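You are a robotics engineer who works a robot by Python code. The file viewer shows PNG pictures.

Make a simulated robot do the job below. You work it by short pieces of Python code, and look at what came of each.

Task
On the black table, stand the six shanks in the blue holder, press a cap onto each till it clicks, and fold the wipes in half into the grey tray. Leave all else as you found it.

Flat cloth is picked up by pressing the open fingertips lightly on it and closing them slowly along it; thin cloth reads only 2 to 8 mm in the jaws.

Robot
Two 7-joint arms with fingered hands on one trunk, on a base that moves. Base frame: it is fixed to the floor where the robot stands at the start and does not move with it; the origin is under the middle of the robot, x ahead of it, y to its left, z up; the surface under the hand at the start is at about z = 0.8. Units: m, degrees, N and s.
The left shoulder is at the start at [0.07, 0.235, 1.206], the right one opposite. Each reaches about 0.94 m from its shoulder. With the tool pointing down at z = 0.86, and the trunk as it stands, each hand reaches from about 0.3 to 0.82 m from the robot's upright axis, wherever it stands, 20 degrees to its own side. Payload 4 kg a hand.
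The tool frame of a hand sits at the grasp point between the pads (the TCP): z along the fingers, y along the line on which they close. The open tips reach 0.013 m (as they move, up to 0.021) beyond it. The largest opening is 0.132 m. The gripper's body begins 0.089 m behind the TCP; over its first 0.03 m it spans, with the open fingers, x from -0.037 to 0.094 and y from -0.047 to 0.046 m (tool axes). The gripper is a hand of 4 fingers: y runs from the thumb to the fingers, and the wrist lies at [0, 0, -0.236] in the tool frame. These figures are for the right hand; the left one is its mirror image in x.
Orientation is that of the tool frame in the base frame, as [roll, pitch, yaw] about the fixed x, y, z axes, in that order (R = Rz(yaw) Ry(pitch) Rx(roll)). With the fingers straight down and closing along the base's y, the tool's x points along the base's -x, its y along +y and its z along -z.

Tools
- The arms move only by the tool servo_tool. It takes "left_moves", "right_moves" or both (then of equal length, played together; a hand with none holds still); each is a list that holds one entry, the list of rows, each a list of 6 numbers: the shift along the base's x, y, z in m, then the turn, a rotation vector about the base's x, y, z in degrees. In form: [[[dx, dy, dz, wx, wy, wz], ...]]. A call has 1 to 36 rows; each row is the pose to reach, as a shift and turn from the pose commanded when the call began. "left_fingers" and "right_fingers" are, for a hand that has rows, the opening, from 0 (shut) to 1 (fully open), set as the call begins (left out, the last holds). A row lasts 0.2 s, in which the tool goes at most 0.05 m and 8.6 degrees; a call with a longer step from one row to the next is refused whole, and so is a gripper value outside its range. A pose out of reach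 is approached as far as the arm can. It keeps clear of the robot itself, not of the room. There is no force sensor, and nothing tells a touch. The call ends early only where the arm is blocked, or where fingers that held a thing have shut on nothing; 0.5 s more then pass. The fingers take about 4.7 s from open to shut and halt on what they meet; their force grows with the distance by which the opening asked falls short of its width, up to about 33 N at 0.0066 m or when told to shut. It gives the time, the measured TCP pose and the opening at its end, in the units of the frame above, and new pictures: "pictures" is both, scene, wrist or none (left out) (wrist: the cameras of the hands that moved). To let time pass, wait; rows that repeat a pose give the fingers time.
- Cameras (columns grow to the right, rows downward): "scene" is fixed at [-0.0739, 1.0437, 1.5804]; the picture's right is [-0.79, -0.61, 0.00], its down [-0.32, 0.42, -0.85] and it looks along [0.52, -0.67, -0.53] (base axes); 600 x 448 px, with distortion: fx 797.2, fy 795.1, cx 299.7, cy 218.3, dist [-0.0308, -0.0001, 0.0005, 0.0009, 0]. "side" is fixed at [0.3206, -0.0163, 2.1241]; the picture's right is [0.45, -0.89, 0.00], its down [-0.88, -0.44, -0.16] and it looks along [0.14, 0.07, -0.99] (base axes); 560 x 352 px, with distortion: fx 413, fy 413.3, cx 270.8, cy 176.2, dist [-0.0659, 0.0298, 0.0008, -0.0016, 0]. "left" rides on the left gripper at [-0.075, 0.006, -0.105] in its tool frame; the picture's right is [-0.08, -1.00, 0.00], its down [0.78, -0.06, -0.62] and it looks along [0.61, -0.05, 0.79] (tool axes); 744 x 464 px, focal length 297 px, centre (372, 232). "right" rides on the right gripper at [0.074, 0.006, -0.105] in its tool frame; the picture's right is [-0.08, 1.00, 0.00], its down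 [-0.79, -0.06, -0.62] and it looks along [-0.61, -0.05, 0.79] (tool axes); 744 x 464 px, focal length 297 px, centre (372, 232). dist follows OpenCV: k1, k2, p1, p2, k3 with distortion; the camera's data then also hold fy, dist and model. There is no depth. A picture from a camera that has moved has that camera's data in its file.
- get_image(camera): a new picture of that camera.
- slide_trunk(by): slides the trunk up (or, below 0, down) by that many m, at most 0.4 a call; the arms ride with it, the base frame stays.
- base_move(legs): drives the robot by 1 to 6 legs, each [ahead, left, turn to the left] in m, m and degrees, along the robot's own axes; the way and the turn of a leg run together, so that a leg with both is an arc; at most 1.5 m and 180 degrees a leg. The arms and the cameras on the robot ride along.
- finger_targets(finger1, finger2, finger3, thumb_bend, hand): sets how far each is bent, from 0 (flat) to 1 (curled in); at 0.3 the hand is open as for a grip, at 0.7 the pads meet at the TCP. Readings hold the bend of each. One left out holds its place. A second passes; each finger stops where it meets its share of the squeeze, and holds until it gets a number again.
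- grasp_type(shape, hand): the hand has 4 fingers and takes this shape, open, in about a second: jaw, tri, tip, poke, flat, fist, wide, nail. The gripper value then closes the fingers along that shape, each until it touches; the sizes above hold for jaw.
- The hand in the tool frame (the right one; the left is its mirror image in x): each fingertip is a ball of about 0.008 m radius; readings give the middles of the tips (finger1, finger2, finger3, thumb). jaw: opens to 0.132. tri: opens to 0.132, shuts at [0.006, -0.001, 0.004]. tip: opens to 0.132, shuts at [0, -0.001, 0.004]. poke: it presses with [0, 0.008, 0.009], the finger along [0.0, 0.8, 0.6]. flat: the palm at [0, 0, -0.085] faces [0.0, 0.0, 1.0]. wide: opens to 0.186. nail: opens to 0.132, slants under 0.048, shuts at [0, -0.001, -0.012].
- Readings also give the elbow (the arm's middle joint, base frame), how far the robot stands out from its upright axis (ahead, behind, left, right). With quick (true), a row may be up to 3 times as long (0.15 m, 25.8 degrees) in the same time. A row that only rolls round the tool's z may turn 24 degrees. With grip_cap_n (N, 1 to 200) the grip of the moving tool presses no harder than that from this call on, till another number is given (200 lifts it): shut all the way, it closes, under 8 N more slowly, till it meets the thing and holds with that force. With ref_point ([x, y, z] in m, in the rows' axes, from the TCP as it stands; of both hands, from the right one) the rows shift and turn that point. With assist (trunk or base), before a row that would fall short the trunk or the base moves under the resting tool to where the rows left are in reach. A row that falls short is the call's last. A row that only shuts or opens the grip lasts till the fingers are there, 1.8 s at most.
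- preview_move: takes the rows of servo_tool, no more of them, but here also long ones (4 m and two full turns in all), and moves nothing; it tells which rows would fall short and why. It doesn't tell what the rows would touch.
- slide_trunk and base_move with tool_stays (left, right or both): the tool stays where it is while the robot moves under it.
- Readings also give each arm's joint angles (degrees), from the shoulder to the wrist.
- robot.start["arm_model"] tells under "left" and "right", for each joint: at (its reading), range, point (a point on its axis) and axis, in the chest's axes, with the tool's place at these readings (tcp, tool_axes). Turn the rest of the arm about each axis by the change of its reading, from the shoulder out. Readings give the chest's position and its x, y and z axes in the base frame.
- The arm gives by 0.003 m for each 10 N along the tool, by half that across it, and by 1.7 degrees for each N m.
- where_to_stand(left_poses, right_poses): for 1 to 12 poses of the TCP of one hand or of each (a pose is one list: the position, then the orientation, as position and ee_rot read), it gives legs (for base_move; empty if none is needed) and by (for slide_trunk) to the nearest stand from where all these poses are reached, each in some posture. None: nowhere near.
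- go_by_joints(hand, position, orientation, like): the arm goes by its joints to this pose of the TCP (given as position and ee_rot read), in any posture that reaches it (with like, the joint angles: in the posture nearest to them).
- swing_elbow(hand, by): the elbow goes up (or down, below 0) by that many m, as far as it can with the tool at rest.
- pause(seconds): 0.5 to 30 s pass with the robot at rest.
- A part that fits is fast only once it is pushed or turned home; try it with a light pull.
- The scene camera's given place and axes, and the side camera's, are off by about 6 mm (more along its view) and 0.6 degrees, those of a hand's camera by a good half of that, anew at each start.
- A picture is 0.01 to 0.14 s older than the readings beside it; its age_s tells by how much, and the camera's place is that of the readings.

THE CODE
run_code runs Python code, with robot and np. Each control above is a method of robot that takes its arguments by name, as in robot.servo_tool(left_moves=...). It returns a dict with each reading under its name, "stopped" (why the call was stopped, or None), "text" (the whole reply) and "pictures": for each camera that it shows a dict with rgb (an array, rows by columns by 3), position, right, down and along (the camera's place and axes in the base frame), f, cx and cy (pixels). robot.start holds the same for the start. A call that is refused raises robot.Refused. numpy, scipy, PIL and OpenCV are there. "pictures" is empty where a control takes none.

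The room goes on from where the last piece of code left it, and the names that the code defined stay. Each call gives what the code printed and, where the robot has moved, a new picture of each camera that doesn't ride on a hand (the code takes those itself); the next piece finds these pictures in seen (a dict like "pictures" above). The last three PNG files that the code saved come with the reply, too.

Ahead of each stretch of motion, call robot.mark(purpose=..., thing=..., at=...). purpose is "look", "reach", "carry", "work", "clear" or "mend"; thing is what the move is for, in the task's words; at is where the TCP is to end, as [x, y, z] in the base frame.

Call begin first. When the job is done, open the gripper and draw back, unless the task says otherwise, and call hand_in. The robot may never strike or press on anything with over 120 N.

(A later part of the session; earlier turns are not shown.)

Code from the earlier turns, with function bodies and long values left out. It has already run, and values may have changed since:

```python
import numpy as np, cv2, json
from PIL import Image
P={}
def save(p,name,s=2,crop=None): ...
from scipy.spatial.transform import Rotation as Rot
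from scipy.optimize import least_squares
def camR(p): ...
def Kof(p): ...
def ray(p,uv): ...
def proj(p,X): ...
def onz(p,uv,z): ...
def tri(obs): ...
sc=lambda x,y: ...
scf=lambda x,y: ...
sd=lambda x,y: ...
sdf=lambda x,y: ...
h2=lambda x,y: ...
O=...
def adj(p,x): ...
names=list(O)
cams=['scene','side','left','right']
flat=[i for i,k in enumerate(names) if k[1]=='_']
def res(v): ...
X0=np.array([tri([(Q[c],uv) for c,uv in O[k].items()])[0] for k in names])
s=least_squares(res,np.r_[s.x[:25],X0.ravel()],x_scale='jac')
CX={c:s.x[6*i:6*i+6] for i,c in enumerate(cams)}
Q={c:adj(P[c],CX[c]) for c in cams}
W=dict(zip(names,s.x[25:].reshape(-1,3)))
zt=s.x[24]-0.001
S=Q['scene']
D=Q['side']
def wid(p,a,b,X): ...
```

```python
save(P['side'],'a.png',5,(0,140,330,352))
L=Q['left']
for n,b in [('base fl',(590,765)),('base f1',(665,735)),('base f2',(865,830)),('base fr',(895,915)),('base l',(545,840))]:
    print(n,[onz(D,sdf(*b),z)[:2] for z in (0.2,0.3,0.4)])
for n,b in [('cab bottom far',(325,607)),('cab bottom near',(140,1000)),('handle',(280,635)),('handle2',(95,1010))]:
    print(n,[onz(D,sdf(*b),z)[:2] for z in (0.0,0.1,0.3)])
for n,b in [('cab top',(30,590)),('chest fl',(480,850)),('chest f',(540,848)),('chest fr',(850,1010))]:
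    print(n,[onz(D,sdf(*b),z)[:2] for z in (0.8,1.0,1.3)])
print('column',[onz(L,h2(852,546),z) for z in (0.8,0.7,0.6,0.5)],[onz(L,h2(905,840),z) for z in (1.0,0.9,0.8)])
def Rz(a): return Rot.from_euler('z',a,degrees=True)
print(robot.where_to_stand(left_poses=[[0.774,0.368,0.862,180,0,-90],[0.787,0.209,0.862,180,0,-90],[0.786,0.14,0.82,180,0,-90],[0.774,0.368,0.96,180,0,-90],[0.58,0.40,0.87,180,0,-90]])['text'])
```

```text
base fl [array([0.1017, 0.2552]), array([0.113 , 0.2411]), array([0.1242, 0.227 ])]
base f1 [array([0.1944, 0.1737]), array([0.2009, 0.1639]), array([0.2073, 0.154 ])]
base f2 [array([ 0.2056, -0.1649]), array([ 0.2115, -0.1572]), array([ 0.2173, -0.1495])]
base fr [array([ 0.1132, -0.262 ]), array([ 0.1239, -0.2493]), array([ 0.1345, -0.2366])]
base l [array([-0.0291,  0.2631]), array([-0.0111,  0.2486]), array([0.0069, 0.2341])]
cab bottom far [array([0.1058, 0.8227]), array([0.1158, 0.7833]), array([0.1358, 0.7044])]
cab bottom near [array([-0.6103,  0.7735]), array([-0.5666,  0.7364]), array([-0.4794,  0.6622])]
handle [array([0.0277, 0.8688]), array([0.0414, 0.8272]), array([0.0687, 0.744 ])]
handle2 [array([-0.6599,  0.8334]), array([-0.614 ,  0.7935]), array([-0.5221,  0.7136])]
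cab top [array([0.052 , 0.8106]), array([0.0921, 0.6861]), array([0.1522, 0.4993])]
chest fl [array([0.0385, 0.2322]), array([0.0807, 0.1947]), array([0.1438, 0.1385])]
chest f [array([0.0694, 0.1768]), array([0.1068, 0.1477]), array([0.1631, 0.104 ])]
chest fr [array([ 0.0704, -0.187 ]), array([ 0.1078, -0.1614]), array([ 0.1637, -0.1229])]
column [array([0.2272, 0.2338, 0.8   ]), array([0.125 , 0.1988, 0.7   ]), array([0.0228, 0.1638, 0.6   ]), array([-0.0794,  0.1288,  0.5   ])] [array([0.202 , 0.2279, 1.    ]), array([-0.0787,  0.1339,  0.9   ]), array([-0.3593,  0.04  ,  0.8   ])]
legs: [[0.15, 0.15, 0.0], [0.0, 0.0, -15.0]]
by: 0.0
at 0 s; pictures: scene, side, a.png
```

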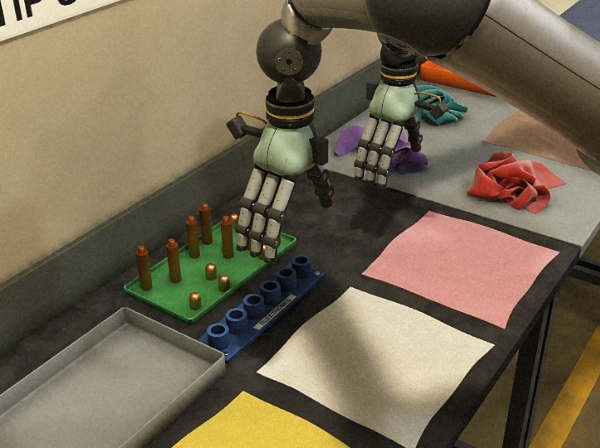

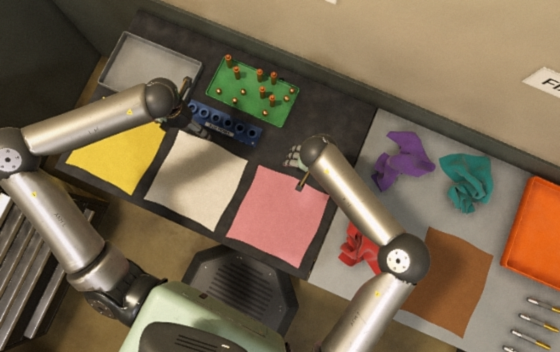

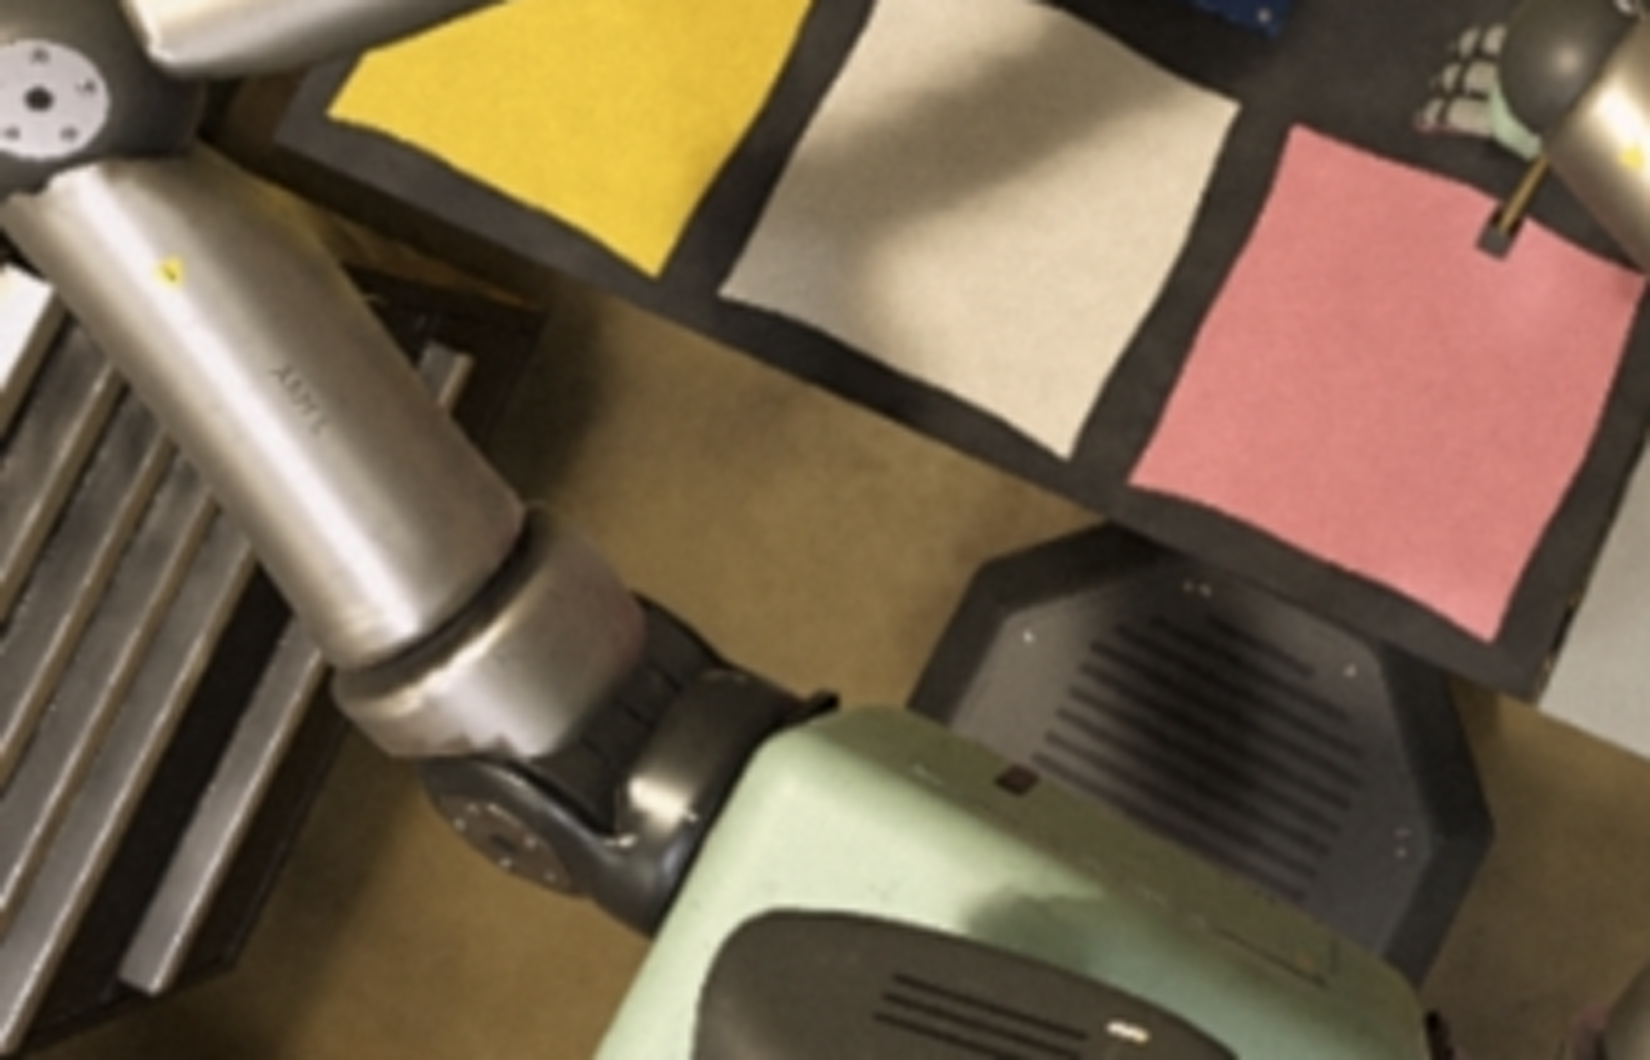

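```python
a=np.mean([robot.get_image(camera='scene')['pictures']['scene']['rgb'].astype(float) for i in range(6)],0)
g=(255*(a/255)**0.5).astype(np.uint8)
save(g,'a.png',5,(400,220,600,448))
def ony(p,uv,y):
    o,v=ray(p,uv); return o+v*(y-o[1])/v[1]
print(ony(S,scf(1150,1112),-0.14),ony(S,scf(1290,1100),-0.12),ony(S,scf(1330,860),-0.12),ony(S,scf(1470,670),-0.22),onz(S,scf(1470,670),0.2))
```

```text
[ 0.4124 -0.14    0.238 ] [ 0.2875 -0.12    0.35  ] [ 0.2917 -0.12    0.6007] [ 0.2471 -0.22    0.7359] [ 0.4481 -1.0279  0.2   ]
at 0 s; pictures: a.png
```

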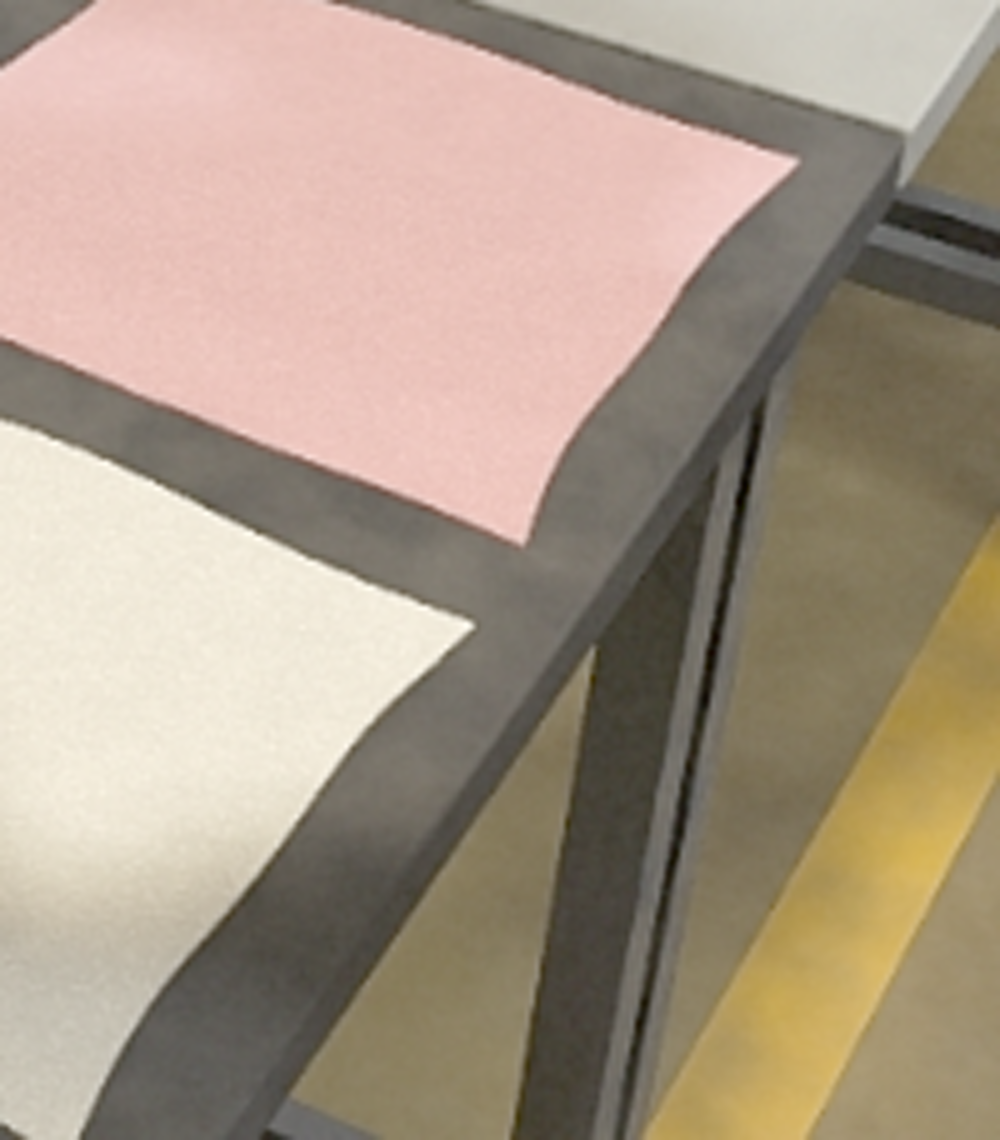

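```python
print(onz(D,sdf(305,165),0.0))
def Rof(e): return Rot.from_euler('xyz',e,degrees=True)
def yawR(a): return Rz(a)*Rof([180,0,180])   # a: turn from the start orientation
st=robot.start
def row(p0,R0,p,R): return list(np.array(p)-p0)+list(np.degrees((R*R0.inv()).as_rotvec()))
p0=np.array(st['left_position']);R0=Rof(st['left_ee_rot'])
T=[[0.774,0.368,0.95],[0.774,0.368,0.862],[0.582,0.403,0.86],[0.593,0.189,0.86],[0.787,0.209,0.95],[0.787,0.209,0.862],[0.786,0.14,0.9],[0.786,0.14,0.82]]
for b in [(0.08,0.1,0),(0.10,0.1,0),(0.12,0.1,0),(0.14,0.12,0),(0.14,0.12,-0.08),(0.10,0.10,-0.08)]:
    r=robot.preview_move(left_moves=[[row(p0,R0,np.array(t)-b,yawR(93)) for t in T]])
    print(b,r['text'])
```

```text
[0.7934 1.2736 0.    ]
(0.08, 0.1, 0) left hand would fall short: row 1, 2, 3, 4, 5, 6, 7, 8 (row 1: joint 1, 2 at its end (1 is at the shoulder); short by 0.078 m and 31.0 degrees; another posture of the arm reaches the last pose; with assist the robot looks for a place from which the rows are in reach)
left fingertips at the last pose, as now bent (base frame): [[0.63, 0.058, 0.816], [0.631, 0.035, 0.816], [0.632, 0.012, 0.816], [0.781, 0.043, 0.817]]
(0.1, 0.1, 0) left hand would fall short: row 1, 2, 3, 4, 5, 6, 7, 8 (row 1: joint 1, 2 at its end (1 is at the shoulder); short by 0.059 m and 25.0 degrees; another posture of the arm reaches the last pose; with assist the robot looks for a place from which the rows are in reach)
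left fingertips at the last pose, as now bent (base frame): [[0.61, 0.058, 0.816], [0.611, 0.035, 0.816], [0.612, 0.012, 0.816], [0.761, 0.043, 0.817]]
(0.12, 0.1, 0) left hand would fall short: row 1, 2, 3, 4, 5, 6, 7, 8 (row 1: joint 1, 2 at its end (1 is at the shoulder); short by 0.042 m and 20.0 degrees; another posture of the arm reaches the last pose; with assist the robot looks for a place from which the rows are in reach)
left fingertips at the last pose, as now bent (base frame): [[0.59, 0.058, 0.816], [0.591, 0.035, 0.816], [0.592, 0.012, 0.816], [0.741, 0.043, 0.817]]
(0.14, 0.12, 0) left hand would fall short: row 1, 2, 3, 4, 5, 6, 7, 8 (row 1: joint 1, 2 at its end (1 is at the shoulder); short by 0.034 m and 16.0 degrees; another posture of the arm reaches the last pose; with assist the robot looks for a place from which the rows are in reach)
left fingertips at the last pose, as now bent (base frame): [[0.57, 0.038, 0.816], [0.571, 0.015, 0.816], [0.572, -0.008, 0.816], [0.721, 0.023, 0.817]]
(0.14, 0.12, -0.08) left hand would fall short: row 1, 2, 4, 5, 6, 7, 8 (row 1: joint 2, 5 at its end (1 is at the shoulder); short by 0.039 m and 20.0 degrees; the last pose is in reach with the trunk moved by 0.05 m; with assist the robot looks for a place from which the rows are in reach)
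left fingertips at the last pose, as now bent (base frame): [[0.57, 0.038, 0.896], [0.571, 0.015, 0.896], [0.572, -0.008, 0.896], [0.721, 0.023, 0.897]]
(0.1, 0.1, -0.08) left hand would fall short: row 1, 2, 3, 4, 5, 6, 7, 8 (row 1: joint 2, 5 at its end (1 is at the shoulder); short by 0.067 m and 30.0 degrees; another posture of the arm reaches the last pose; with assist the robot looks for a place from which the rows are in reach)
left fingertips at the last pose, as now bent (base frame): [[0.61, 0.058, 0.896], [0.611, 0.035, 0.896], [0.612, 0.012, 0.896], [0.761, 0.043, 0.897]]
at 0 s; pictures: scene, side
```

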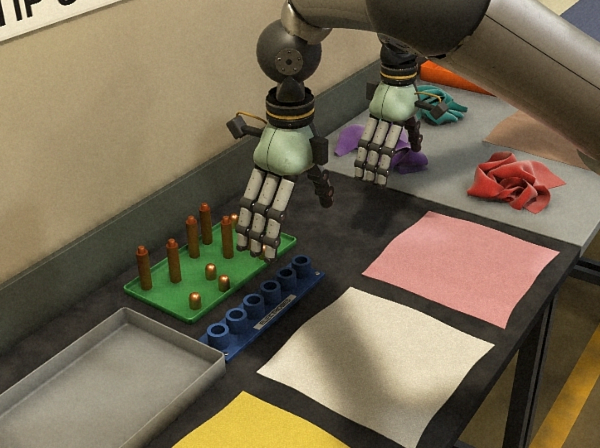

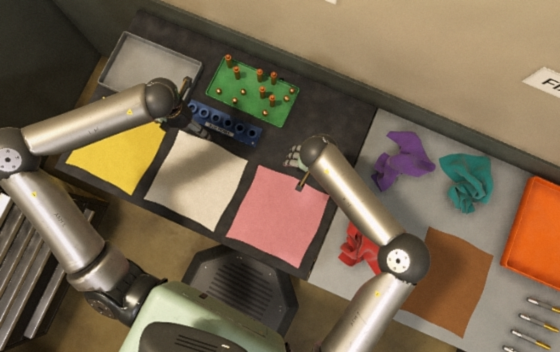

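```python
AM=st['arm_model']
def fk(h,q):
    m=AM[h]; R=np.eye(3); t=np.zeros(3); pts=[]
    for i in range(7):
        a=np.array(m['axis'][i]);a=a/np.linalg.norm(a);c=np.array(m['point'][i])
        pts.append(R@c+t)
        Ri=Rot.from_rotvec(a*np.radians(q[i]-m['at'][i])).as_matrix()
        t=R@(c-Ri@c)+t; R=R@Ri
    return R@np.array(m['tcp'])+t, R@np.array(m['tool_axes']).T, np.array(pts)
def ik(h,p,R,q0,base=(0,0,0),cz=1.2052,w=0.02):
    Rb=Rz(base[2]); pc=Rb.inv().apply(np.array(p)-[base[0],base[1],cz])-[0.002,0.001,0]; Rc=(Rb.inv()*R)
    rg=np.array(AM[h]['range']);mid=rg.mean(1);hw=(rg[:,1]-rg[:,0])/2
    def f(q):
        a,B,_=fk(h,q); return np.r_[(a-pc)*1000,np.degrees((Rot.from_matrix(B)*Rc.inv()).as_rotvec())*3,w*10*((q-mid)/hw)**4]
    s=least_squares(f,np.clip(q0,rg[:,0]+1,rg[:,1]-1),bounds=(rg[:,0],rg[:,1]),max_nfev=80)
    return s.x,np.linalg.norm(s.fun[:6])
p0=np.array(st['right_position']);R0=Rof(st['right_ee_rot'])
for b in [(0.08,0.3,0),(0.10,0.3,0),(0.12,0.3,0),(0.10,0.36,0),(0.12,0.36,0),(0.14,0.36,0),(0.10,0.36,0.06),(0.10,0.36,-0.06)]:
    r=robot.preview_move(right_moves=[[row(p0,R0,np.array(t)-b,yawR(93)) for t in T]])
    print(b,r['text'].split('\n')[0])
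for h,b in [('right',(0.1,0.36,0)),('left',(0.12,0.1,0))]:
    for t in T:
        q,e=ik(h,t,yawR(93),[100,20,-115,80,-70,20,0],b); print(h,t,q.round(0),round(e,2))
```

```text
(0.08, 0.3, 0) right hand would fall short: row 1, 2 (row 1: the arm would meet the robot's body; short by 0.032 m and 17.0 degrees; another posture of the arm reaches the last pose; with assist the robot looks for a place from which the rows are in reach)
(0.1, 0.3, 0) right hand would fall short: row 1, 2 (row 1: the arm would meet the robot's body; short by 0.015 m and 9.0 degrees; another posture of the arm reaches the last pose; with assist the robot looks for a place from which the rows are in reach)
(0.12, 0.3, 0) every row is in reach
(0.1, 0.36, 0) every row is in reach
(0.12, 0.36, 0) every row is in reach
(0.14, 0.36, 0) every row is in reach
(0.1, 0.36, 0.06) every row is in reach
(0.1, 0.36, -0.06) every row is in reach
right [0.774, 0.368, 0.95] [ 108.  -17. -144.   39.  -59.   56.  -30.] 0.0
right [0.774, 0.368, 0.862] [  97.  -18. -144.   33.  -58.   49.  -31.] 0.0
right [0.582, 0.403, 0.86] [ 104.    1. -115.   92.  -65.   14.   -2.] 0.0
right [0.593, 0.189, 0.86] [ 108.   32. -121.  108.  -66.    8.  -19.] 0.0
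right [0.787, 0.209, 0.95] [ 108.    4. -132.   49.  -71.   40.  -49.] 0.0
right [0.787, 0.209, 0.862] [  98.    5. -127.   45.  -69.   31.  -50.] 0.0
right [0.786, 0.14, 0.9] [ 104.   13. -129.   51.  -70.   32.  -54.] 0.0
right [0.786, 0.14, 0.82] [  93.   12. -123.   44.  -68.   25.  -57.] 0.0
left [0.774, 0.368, 0.95] [ 113.   23. -130.   66.  -70.   32.  -46.] 0.0
left [0.774, 0.368, 0.862] [ 101.   25. -124.   63.  -68.   22.  -48.] 0.0
left [0.582, 0.403, 0.86] [ 110.   54. -123.  114.  -70.    4.  -30.] 0.0
left [0.593, 0.189, 0.86] [ 106.   22. -117.  108.  -66.    8.   -2.] 0.0
left [0.787, 0.209, 0.95] [ 110.    4. -130.   56.  -69.   38.  -35.] 0.0
left [0.787, 0.209, 0.862] [  99.    4. -125.   52.  -68.   28.  -36.] 0.0
left [0.786, 0.14, 0.9] [ 102.   -6. -127.   45.  -70.   35.  -34.] 0.0
left [0.786, 0.14, 0.82] [  92.   -8. -126.   37.  -68.   29.  -37.] 0.0
at 0 s; pictures: scene, side
```

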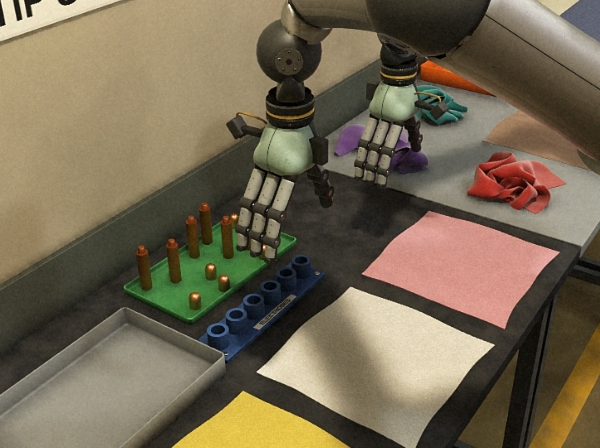

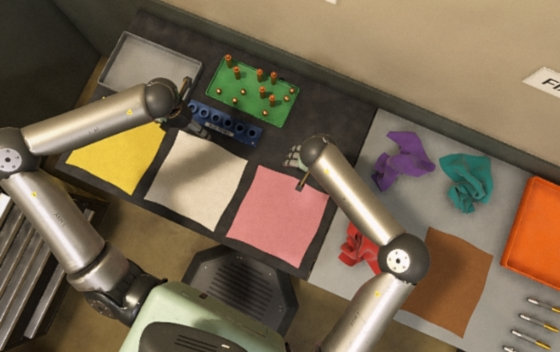

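```python
Rr=Q['right']
for uv in [h2(620,692),h2(1030,658),h2(1440,630)]: print('skirt foot',onz(Rr,uv,zt))
def onx(p,uv,x):
    o,v=ray(p,uv); return o+v*(x-o[0])/v[0]
print('skirt top',onx(Rr,h2(490,860),0.875),onx(Rr,h2(950,832),0.865))
robot.mark(purpose='reach',thing='shanks',at=[0.65,0.40,0.94])
r=robot.base_move(legs=[[0.133,0.308,12]])
print(r['text'])
last=r
I1={c:robot.get_image(camera=c)['pictures'][c] for c in ['left','right']}
save(I1['right'],'r1.png');save(I1['left'],'l1.png')
```

```text
skirt foot [ 0.8683 -0.142   0.8034]
skirt foot [0.8509 0.1434 0.8034]
skirt foot [0.8421 0.4021 0.8034]
skirt top [ 0.875  -0.2055  0.905 ] [0.865  0.0647 0.9024]
clock: 2.6
left_position: [0.5032, 0.7602, 1.0169]
left_ee_rot: [-179.6, -0.3, -167.5]
left_gripper_width: 0.1319
left_shape: jaw
left_bend: [0.3, 0.3, 0.3, 0.3]
left_fingertips: [[-0.023, 0.0741, 0.0047], [-0.0002, 0.0737, 0.0046], [0.0229, 0.0747, 0.0046], [0.0003, -0.0761, 0.0042]]
left_joint angles: [-34.8, 133.0, 35.2, 110.5, -69.3, 29.1, -128.5]
left_elbow: [0.225, 0.836, 1.396]
right_position: [0.6516, 0.4127, 0.9397]
right_ee_rot: [180.0, 0.0, -167.9]
right_gripper_width: 0.1319
right_shape: jaw
right_bend: [0.3, 0.3, 0.3, 0.3]
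right_fingertips: [[0.0228, 0.0746, 0.0052], [0.0002, 0.0739, 0.0053], [-0.0228, 0.0742, 0.0052], [-0.0006, -0.0745, 0.0039]]
right_joint angles: [112.4, 8.9, -115.3, 85.7, -69.9, 23.3, 76.3]
right_elbow: [0.5409, 0.149, 1.325]
trunk travel left (down, up): [-0.685, 0.255]
robot x, y, heading: [0.0977, 0.3194, 12.3]
stands out: [0.61, 0.29, 0.56, 0.33]
chest position: [0.1026, 0.323, 1.2052]
chest axes: [[0.977, 0.2133, -0.0042], [-0.2133, 0.977, -0.0021], [0.0036, 0.003, 1.0]]
at 3 s; pictures: scene, side, r1.png, l1.png
```

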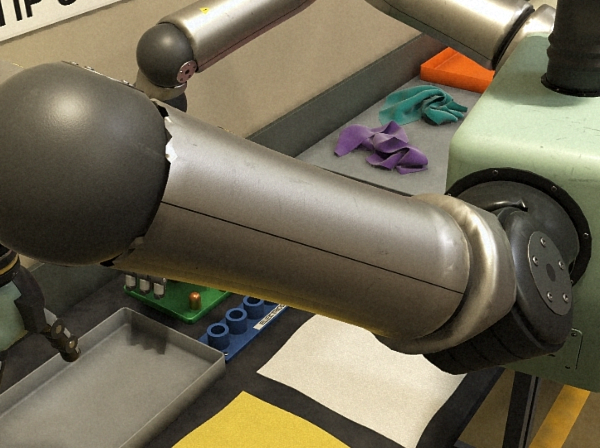

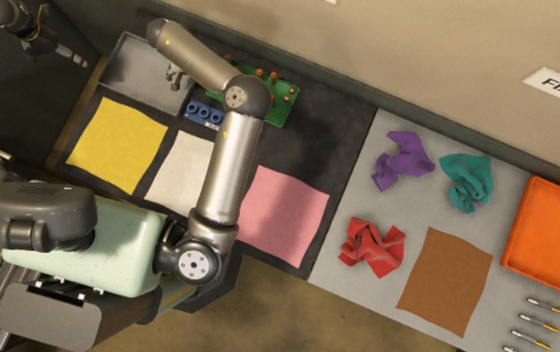

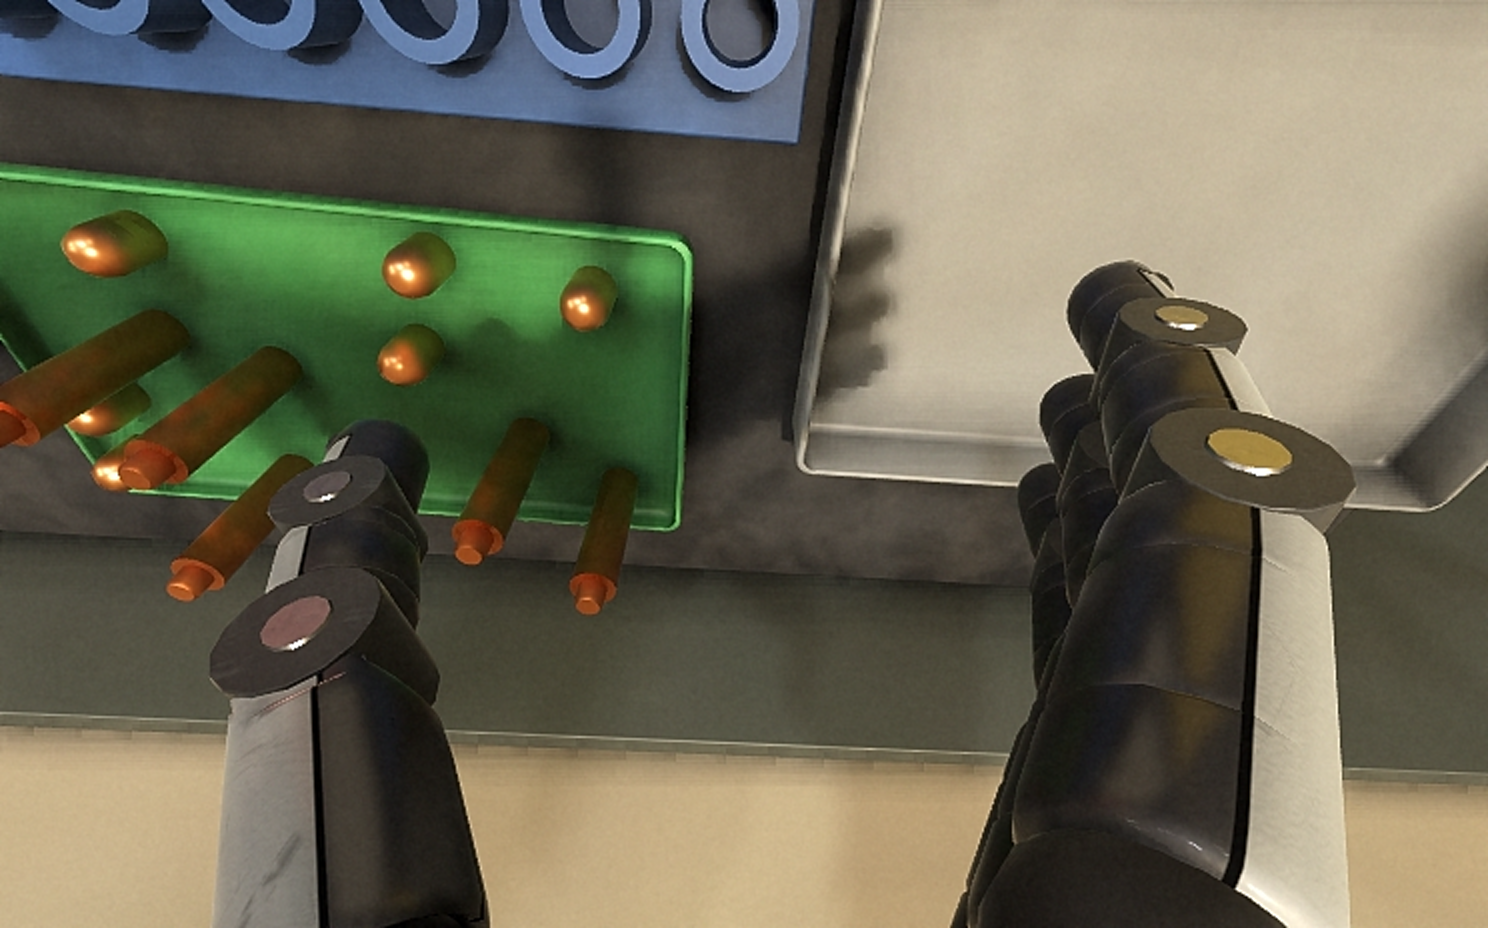

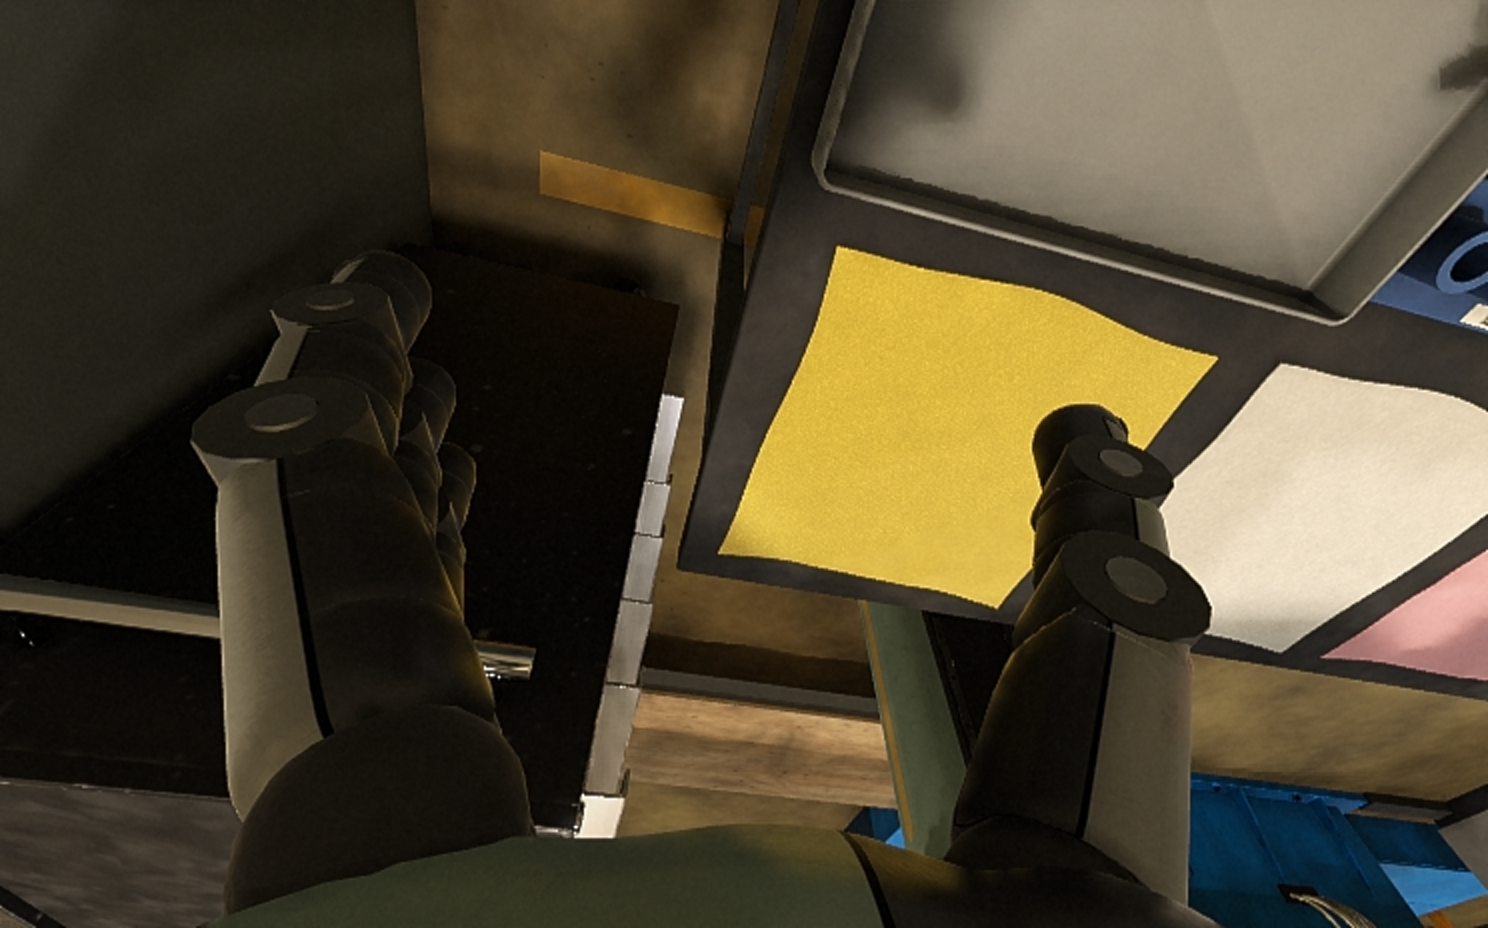

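```python
def grab(c,n=4):
    ps=[robot.get_image(camera=c)['pictures'][c] for i in range(n)]
    p=dict(ps[-1]); p['f32']=np.mean([q['rgb'].astype(np.float32) for q in ps],0); p['rgb']=p['f32'].round().astype(np.uint8); return p
I1['right']=grab('right')
save(I1['right'],'a.png',7,(170,100,350,320)); save(I1['right'],'b.png',8,(0,90,170,310)); save(I1['right'],'c.png',7,(170,0,420,80))
```

```text
at 3 s; pictures: a.png, b.png, c.png
```

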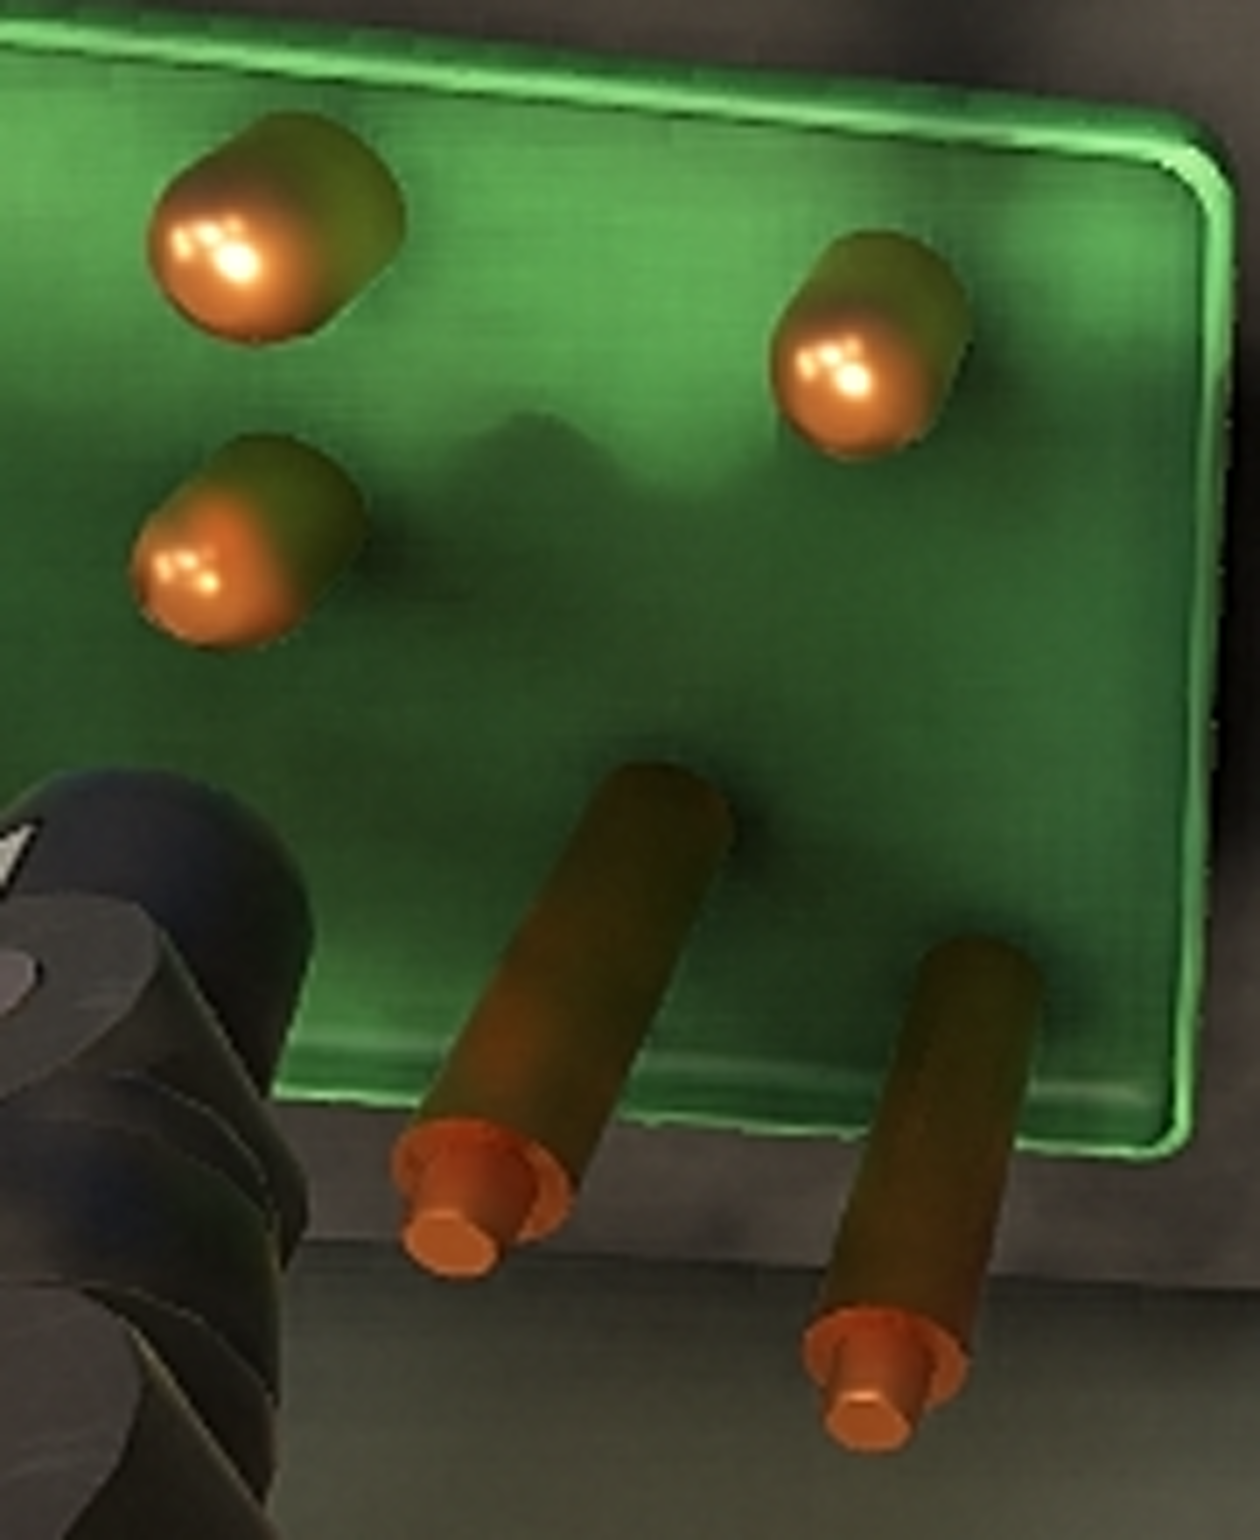

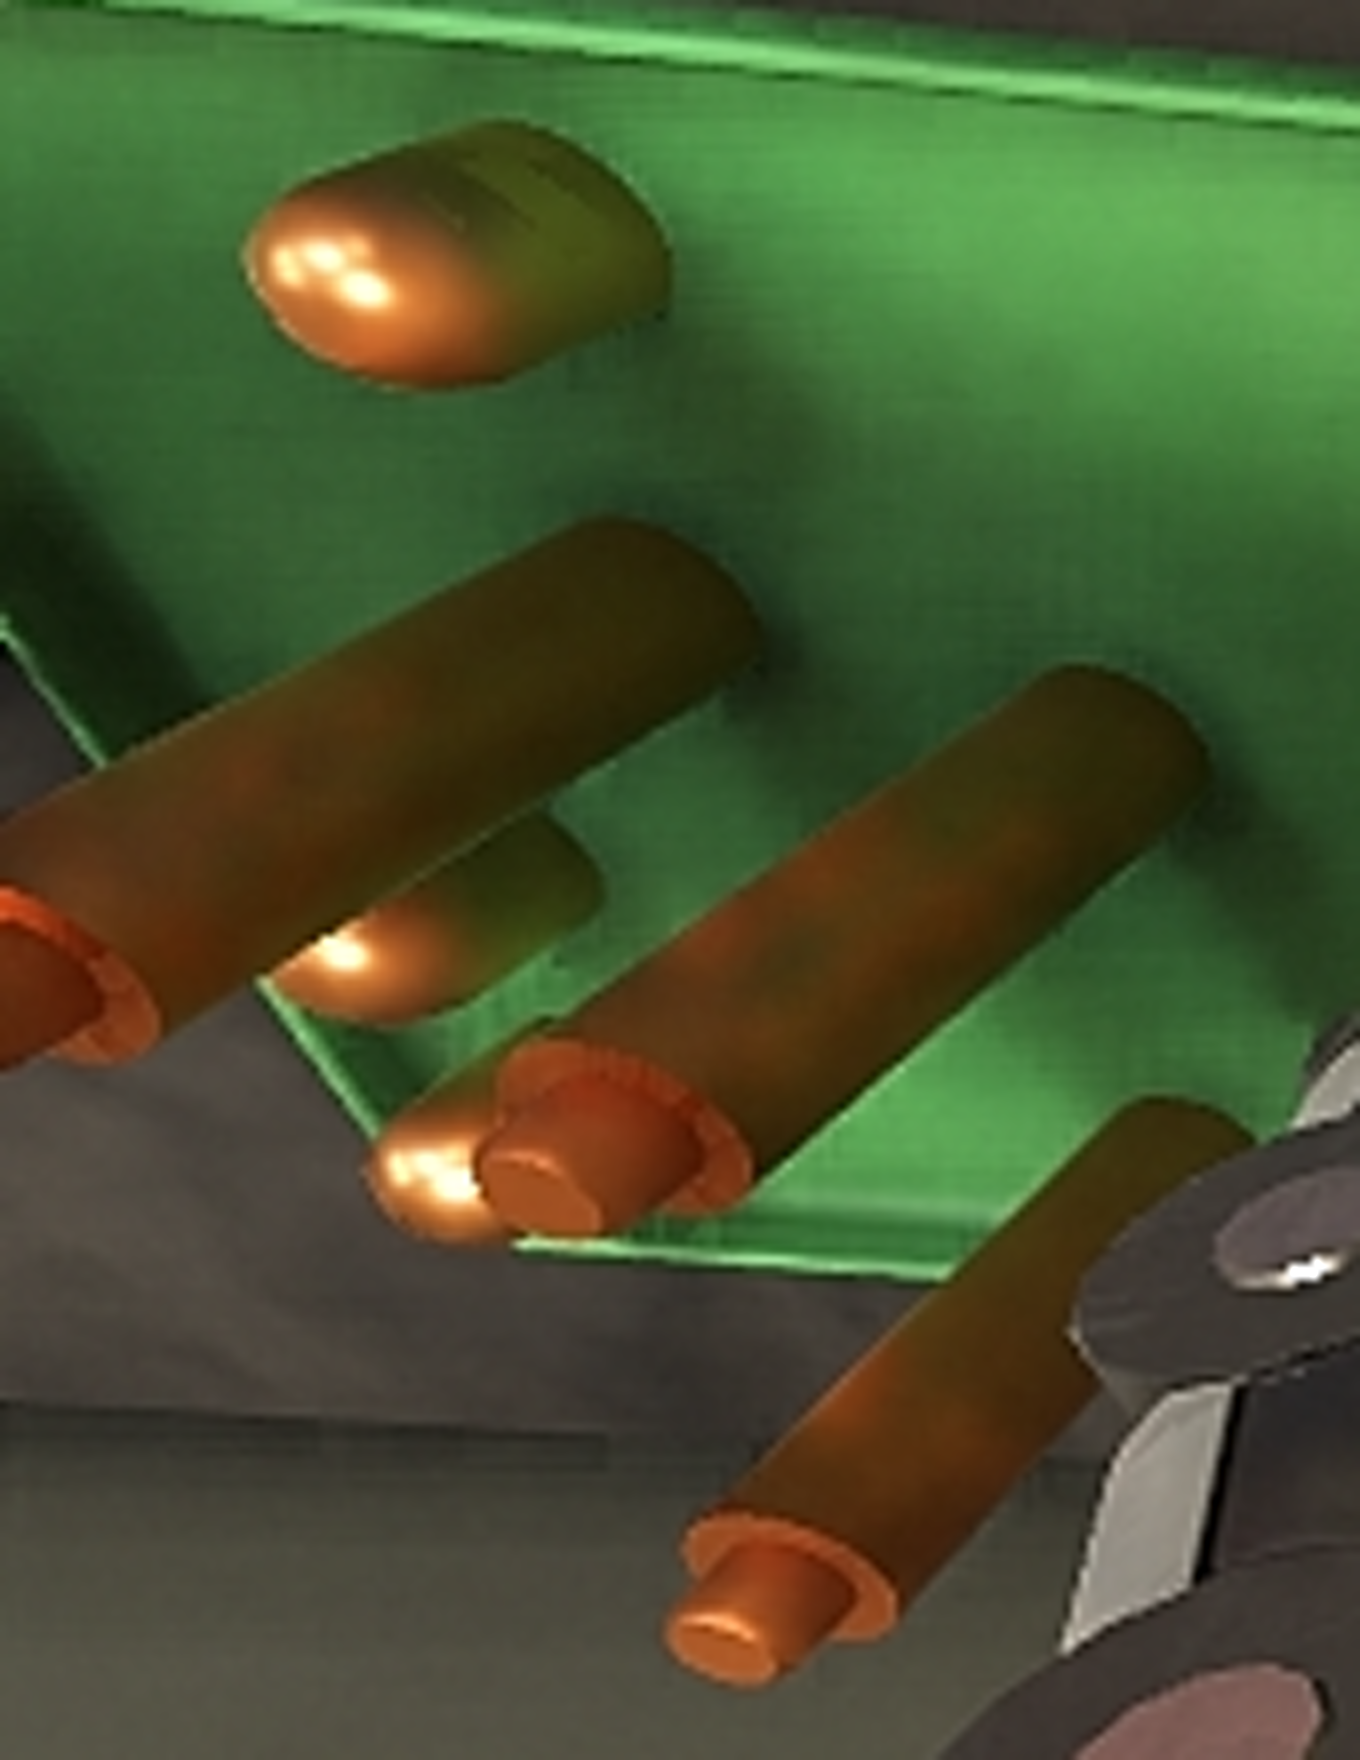

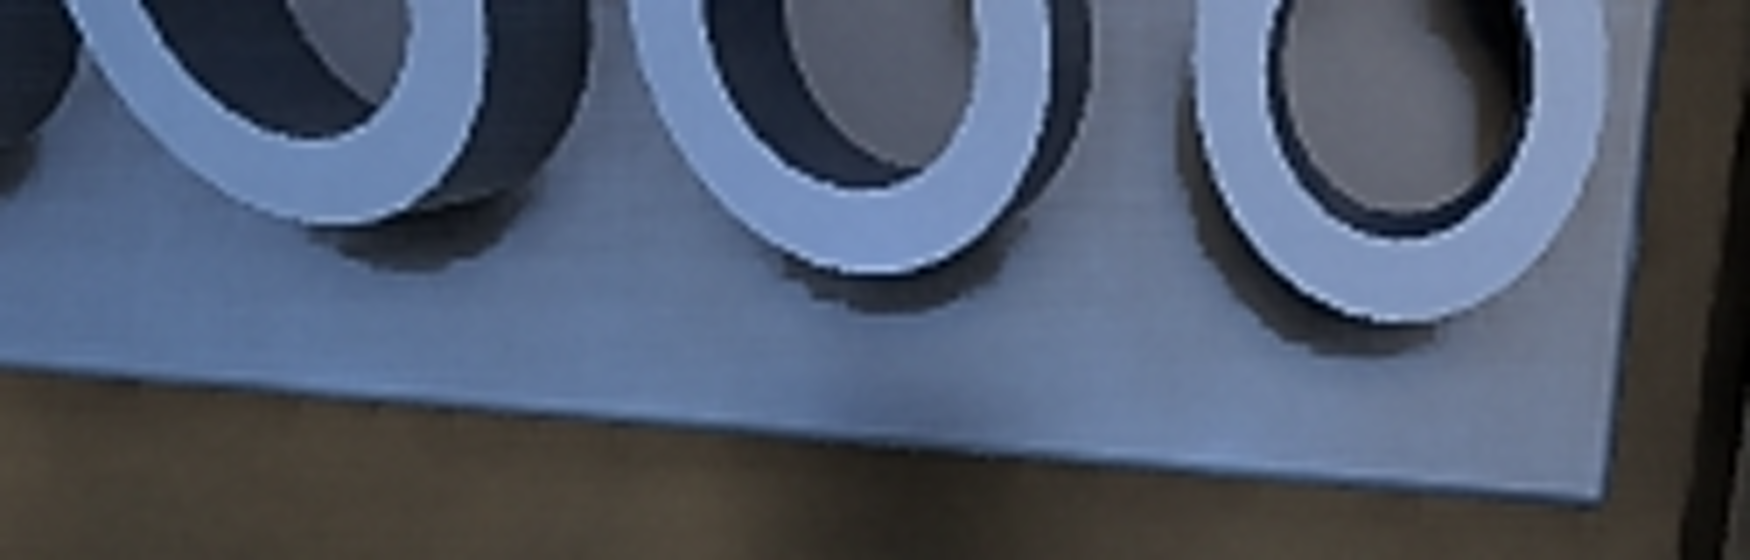

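```python
from scipy.ndimage import map_coordinates, gaussian_filter
DIM=dict(r=0.009,L=0.067,rs=0.0046,Ls=0.010,ri=0.0105,ro=0.016,rc=0.009,hc=0.015,hd=0.009)
def frame(c,ax,eye):
    ax=ax/np.linalg.norm(ax); d=eye-c; d=d-ax*(d@ax); D=np.linalg.norm(d); e1=d/D; return ax,e1,np.cross(ax,e1),D
def arc(c,r,e1,e2,a0,a1,n):
    t=np.linspace(a0,a1,n); return c+r*(np.outer(np.cos(t),e1)+np.outer(np.sin(t),e2))
def curves(kind,c,ax,eye,d,opt={}):
    ax,e1,e2,Dd=frame(c,ax,eye); out=[]
    if kind=='hole':
        out=[arc(c,d['ri'],e1,e2,-np.pi,np.pi*0.97,60),arc(c,d['ro'],e1,e2,-np.pi,np.pi*0.97,60)]
    if kind=='shank':
        r=d['r'];a=np.arccos(min(r/Dd,0.99));lo,hi=opt.get('span',(0.003,d['L']-0.002))
        for sg in(1,-1): out.append(c+r*(np.cos(a)*e1+sg*np.sin(a)*e2)+np.outer(np.linspace(lo,hi,30),ax))
        if opt.get('bottom',True): out.append(arc(c,r,e1,e2,-a*0.95,a*0.95,25))
        if opt.get('top',True):
            out.append(arc(c+ax*d['L'],r,e1,e2,-2.1,2.1,36)); out.append(arc(c+ax*(d['L']+d['Ls']),d['rs'],e1,e2,1.2,2*np.pi-1.2,24))
    if kind=='cap':
        r=d['rc'];a=np.arccos(min(r/Dd,0.99))
        if opt.get('sides',True):
            for sg in(1,-1): out.append(c+r*(np.cos(a)*e1+sg*np.sin(a)*e2)+np.outer(np.linspace(0.001,d['hc'],10),ax))
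        if opt.get('bottom',True): out.append(arc(c,r,e1,e2,-a*opt.get('fb',0.95),a*opt.get('fb',0.95),25))
        k=d['hd']/r; cc=c+ax*d['hc']; E=eye-cc; E=E+ax*(E@ax)*(1/k-1); n=np.linalg.norm(E); E/=n
        u=ax-E*(ax@E);u/=np.linalg.norm(u); f=opt.get('fd',1.4)
        pts=arc(E*r*r/n,r*np.sqrt(1-r*r/n/n),u,np.cross(E,u),-f,f,25)
        out.append(cc+pts+np.outer(pts@ax,ax)*(k-1))
    return out
def c2d(p,cs):
    U=[];N=[]
    for c in cs:
        u=proj(p,c);t=np.gradient(u,axis=0);t/=np.linalg.norm(t,axis=1)[:,None]+1e-9;U.append(u);N.append(np.c_[-t[:,1],t[:,0]])
    return np.vstack(U),np.vstack(N)
def edges(p,U,N,w):
    if 'g' not in p: p['g']=[gaussian_filter(np.sqrt(p.get('f32',p['rgb'])[...,i].astype(float)+5),0.5) for i in range(3)]
    s=np.arange(-w-0.5,w+0.51,0.125); Z=U[:,None,:]+N[:,None,:]*s[None,:,None]
    V=np.stack([map_coordinates(g,[Z[...,1]-0.5,Z[...,0]-0.5],order=1,mode='nearest') for g in p['g']],-1)
    G=np.linalg.norm(V[:,8:]-V[:,:-8],axis=-1); s=s[4:-4]
    j=np.argmax(G*np.exp(-0.5*(s/(w*1.0))**2),1); off=np.zeros(len(U)); st=G[np.arange(len(U)),j]
    for i in range(len(U)):
        m=(np.abs(s-s[j[i]])<=1.0)&(G[i]>0.6*st[i]); ww=G[i][m]-0.6*st[i]; off[i]=(s[m]*ww).sum()/(ww.sum()+1e-12)
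    H,Wd=p['rgb'].shape[:2]; ok=(U[:,0]>3)&(U[:,0]<Wd-3)&(U[:,1]>3)&(U[:,1]<H-3)&(np.abs(off)<w-0.2)
    if 'mask' in p: ok&=~p['mask'][np.clip(U[:,1].astype(int),0,H-1),np.clip(U[:,0].astype(int),0,Wd-1)]
    return U+N*off[:,None],ok*np.clip(st/0.8,0,1)
def fitm(build,x0,prior=None,ws=(6,4,2.5,1.5,1.5)):
    # build(x)-> list of (picture, curves)
    x=np.array(x0,float)
    for w in ws:
        obs=[]
        for p,cs in build(x):
            U,N=c2d(p,cs);E,wt=edges(p,U,N,w);obs.append((E,N,wt))
        def f(x):
            r=[(((np.vstack([proj(p,c) for c in cs])-E)*N).sum(1))*wt for (p,cs),(E,N,wt) in zip(build(x),obs)]
            if prior: r.append(prior(x))
            return np.concatenate(r)
        s=least_squares(f,x,loss='cauchy',f_scale=max(0.35,w/5),x_scale='jac',max_nfev=25);x=s.x
    return x,float(np.median(np.abs(s.fun[s.fun!=0])))
def show(items,name,s=6,pad=25,crop=None):
    p=items[0][0];U=np.vstack([c2d(p,cs)[0] for _,cs in items]);H,Wd=p['rgb'].shape[:2]
    if crop is None: crop=(max(0,int(U[:,0].min()-pad)),max(0,int(U[:,1].min()-pad)),min(Wd,int(U[:,0].max()+pad)),min(H,int(U[:,1].max()+pad)))
    s=min(s,1500/(crop[2]-crop[0]),1300/(crop[3]-crop[1]))
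    a=(255*(p['rgb']/255.)**0.75).astype(np.uint8)[crop[1]:crop[3],crop[0]:crop[2]]
    a=cv2.resize(np.ascontiguousarray(a),None,fx=s,fy=s,interpolation=cv2.INTER_CUBIC)
    for u in U: cv2.circle(a,(int((u[0]-crop[0])*s*16-8),int((u[1]-crop[1])*s*16-8)),20,(0,255,255),-1,cv2.LINE_AA,4)
    if name: Image.fromarray(a).save(name)
    return a
Z=np.array([0,0,1.])
p1=I1['right']
for k,uv in [('S1',(170+867/7,100+1420/7)),('S2',(170+452/7,100+1243/7)),('S3',(722/8,90+1655/8)),('S5',(540/8,90+1195/8))]:
    print(k,onz(p1,uv,0.8843),onz(adj(p1,CX['right']),uv,0.8843),W[k])
pa=adj(p1,CX['right'])
init={'S1':(170+867/7,100+1420/7),'S2':(170+452/7,100+1243/7),'S3':(722/8,90+1655/8),'S5':(540/8,90+1195/8)}
x0=np.r_[np.concatenate([onz(pa,uv,0.8843)[:2] for uv in init.values()]),0.009,0.067,0.0046,0.010]
def b(x):
    d=dict(DIM,r=x[8],L=x[9],rs=x[10],Ls=x[11]); return [(pa,curves('shank',np.r_[x[2*i:2*i+2],0.807],Z,pa['position'],d)) for i in range(4)]
x,e=fitm(b,x0);print(x*1000,e); show(b(x),'a.png')
cs0=[[0.674,0.357],[0.670,0.294],[0.709,0.283],[0.677,0.186]]
def b2(x):
    d=dict(DIM,rc=x[8],hc=x[9],hd=x[10]); return [(pa,curves('cap',np.r_[x[2*i:2*i+2],0.807],Z,pa['position'],d)) for i in range(4)]
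x0=np.r_[np.concatenate([onz(pa,uv,0.822)[:2] for uv in [(170+855/7,100+375/7),(170+245/7,100+250/7),(170+225/7,100+570/7),(410/8,90+275/8)]]),0.009,0.015,0.009]
x2,e=fitm(b2,x0);print(x2*1000,e); show(b2(x2),'b.png')
def b3(x):
    d=dict(DIM,ri=x[6],ro=x[7]); return [(pa,curves('hole',np.r_[x[2*i:2*i+2],0.8365],Z,pa['position'],d)) for i in range(3)]
x0=np.r_[np.concatenate([onz(pa,uv,0.8365)[:2] for uv in [(170+1400/7,70/7),(170+840/7,15/7),(170+265/7,-40/7)]]),0.0105,0.016]
x3,e=fitm(b3,x0);print(x3*1000,e); show(b3(x3),'c.png')
```

```text
S1 [0.7851 0.3648 0.8843] [0.7754 0.3661 0.8843] [0.774  0.3678 0.8843]
S2 [0.7601 0.3201 0.8843] [0.7514 0.3231 0.8843] [0.7494 0.325  0.885 ]
S3 [0.7995 0.1988 0.8843] [0.7892 0.2067 0.8843] [0.7756 0.2538 0.8843]
S5 [0.7359 0.2107 0.8843] [0.7282 0.218  0.8843] [0.7268 0.2202 0.8843]
[774.7719 366.5474 750.6097 323.5741 787.3939 208.2428 727.8339 218.8478   9.3592  68.8756   4.6695   9.5398] 0.17340782376533084
[674.5528 355.6495 669.8975 293.3355 708.7171 282.7127 676.5112 185.4995   9.2577  16.0516  10.6678] 0.15197960940166141
[581.1374 402.5405 583.5711 359.6194 585.9837 316.7014  10.3484  16.0078] 0.09628548824325574
at 3 s; pictures: a.png, b.png, c.png
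```

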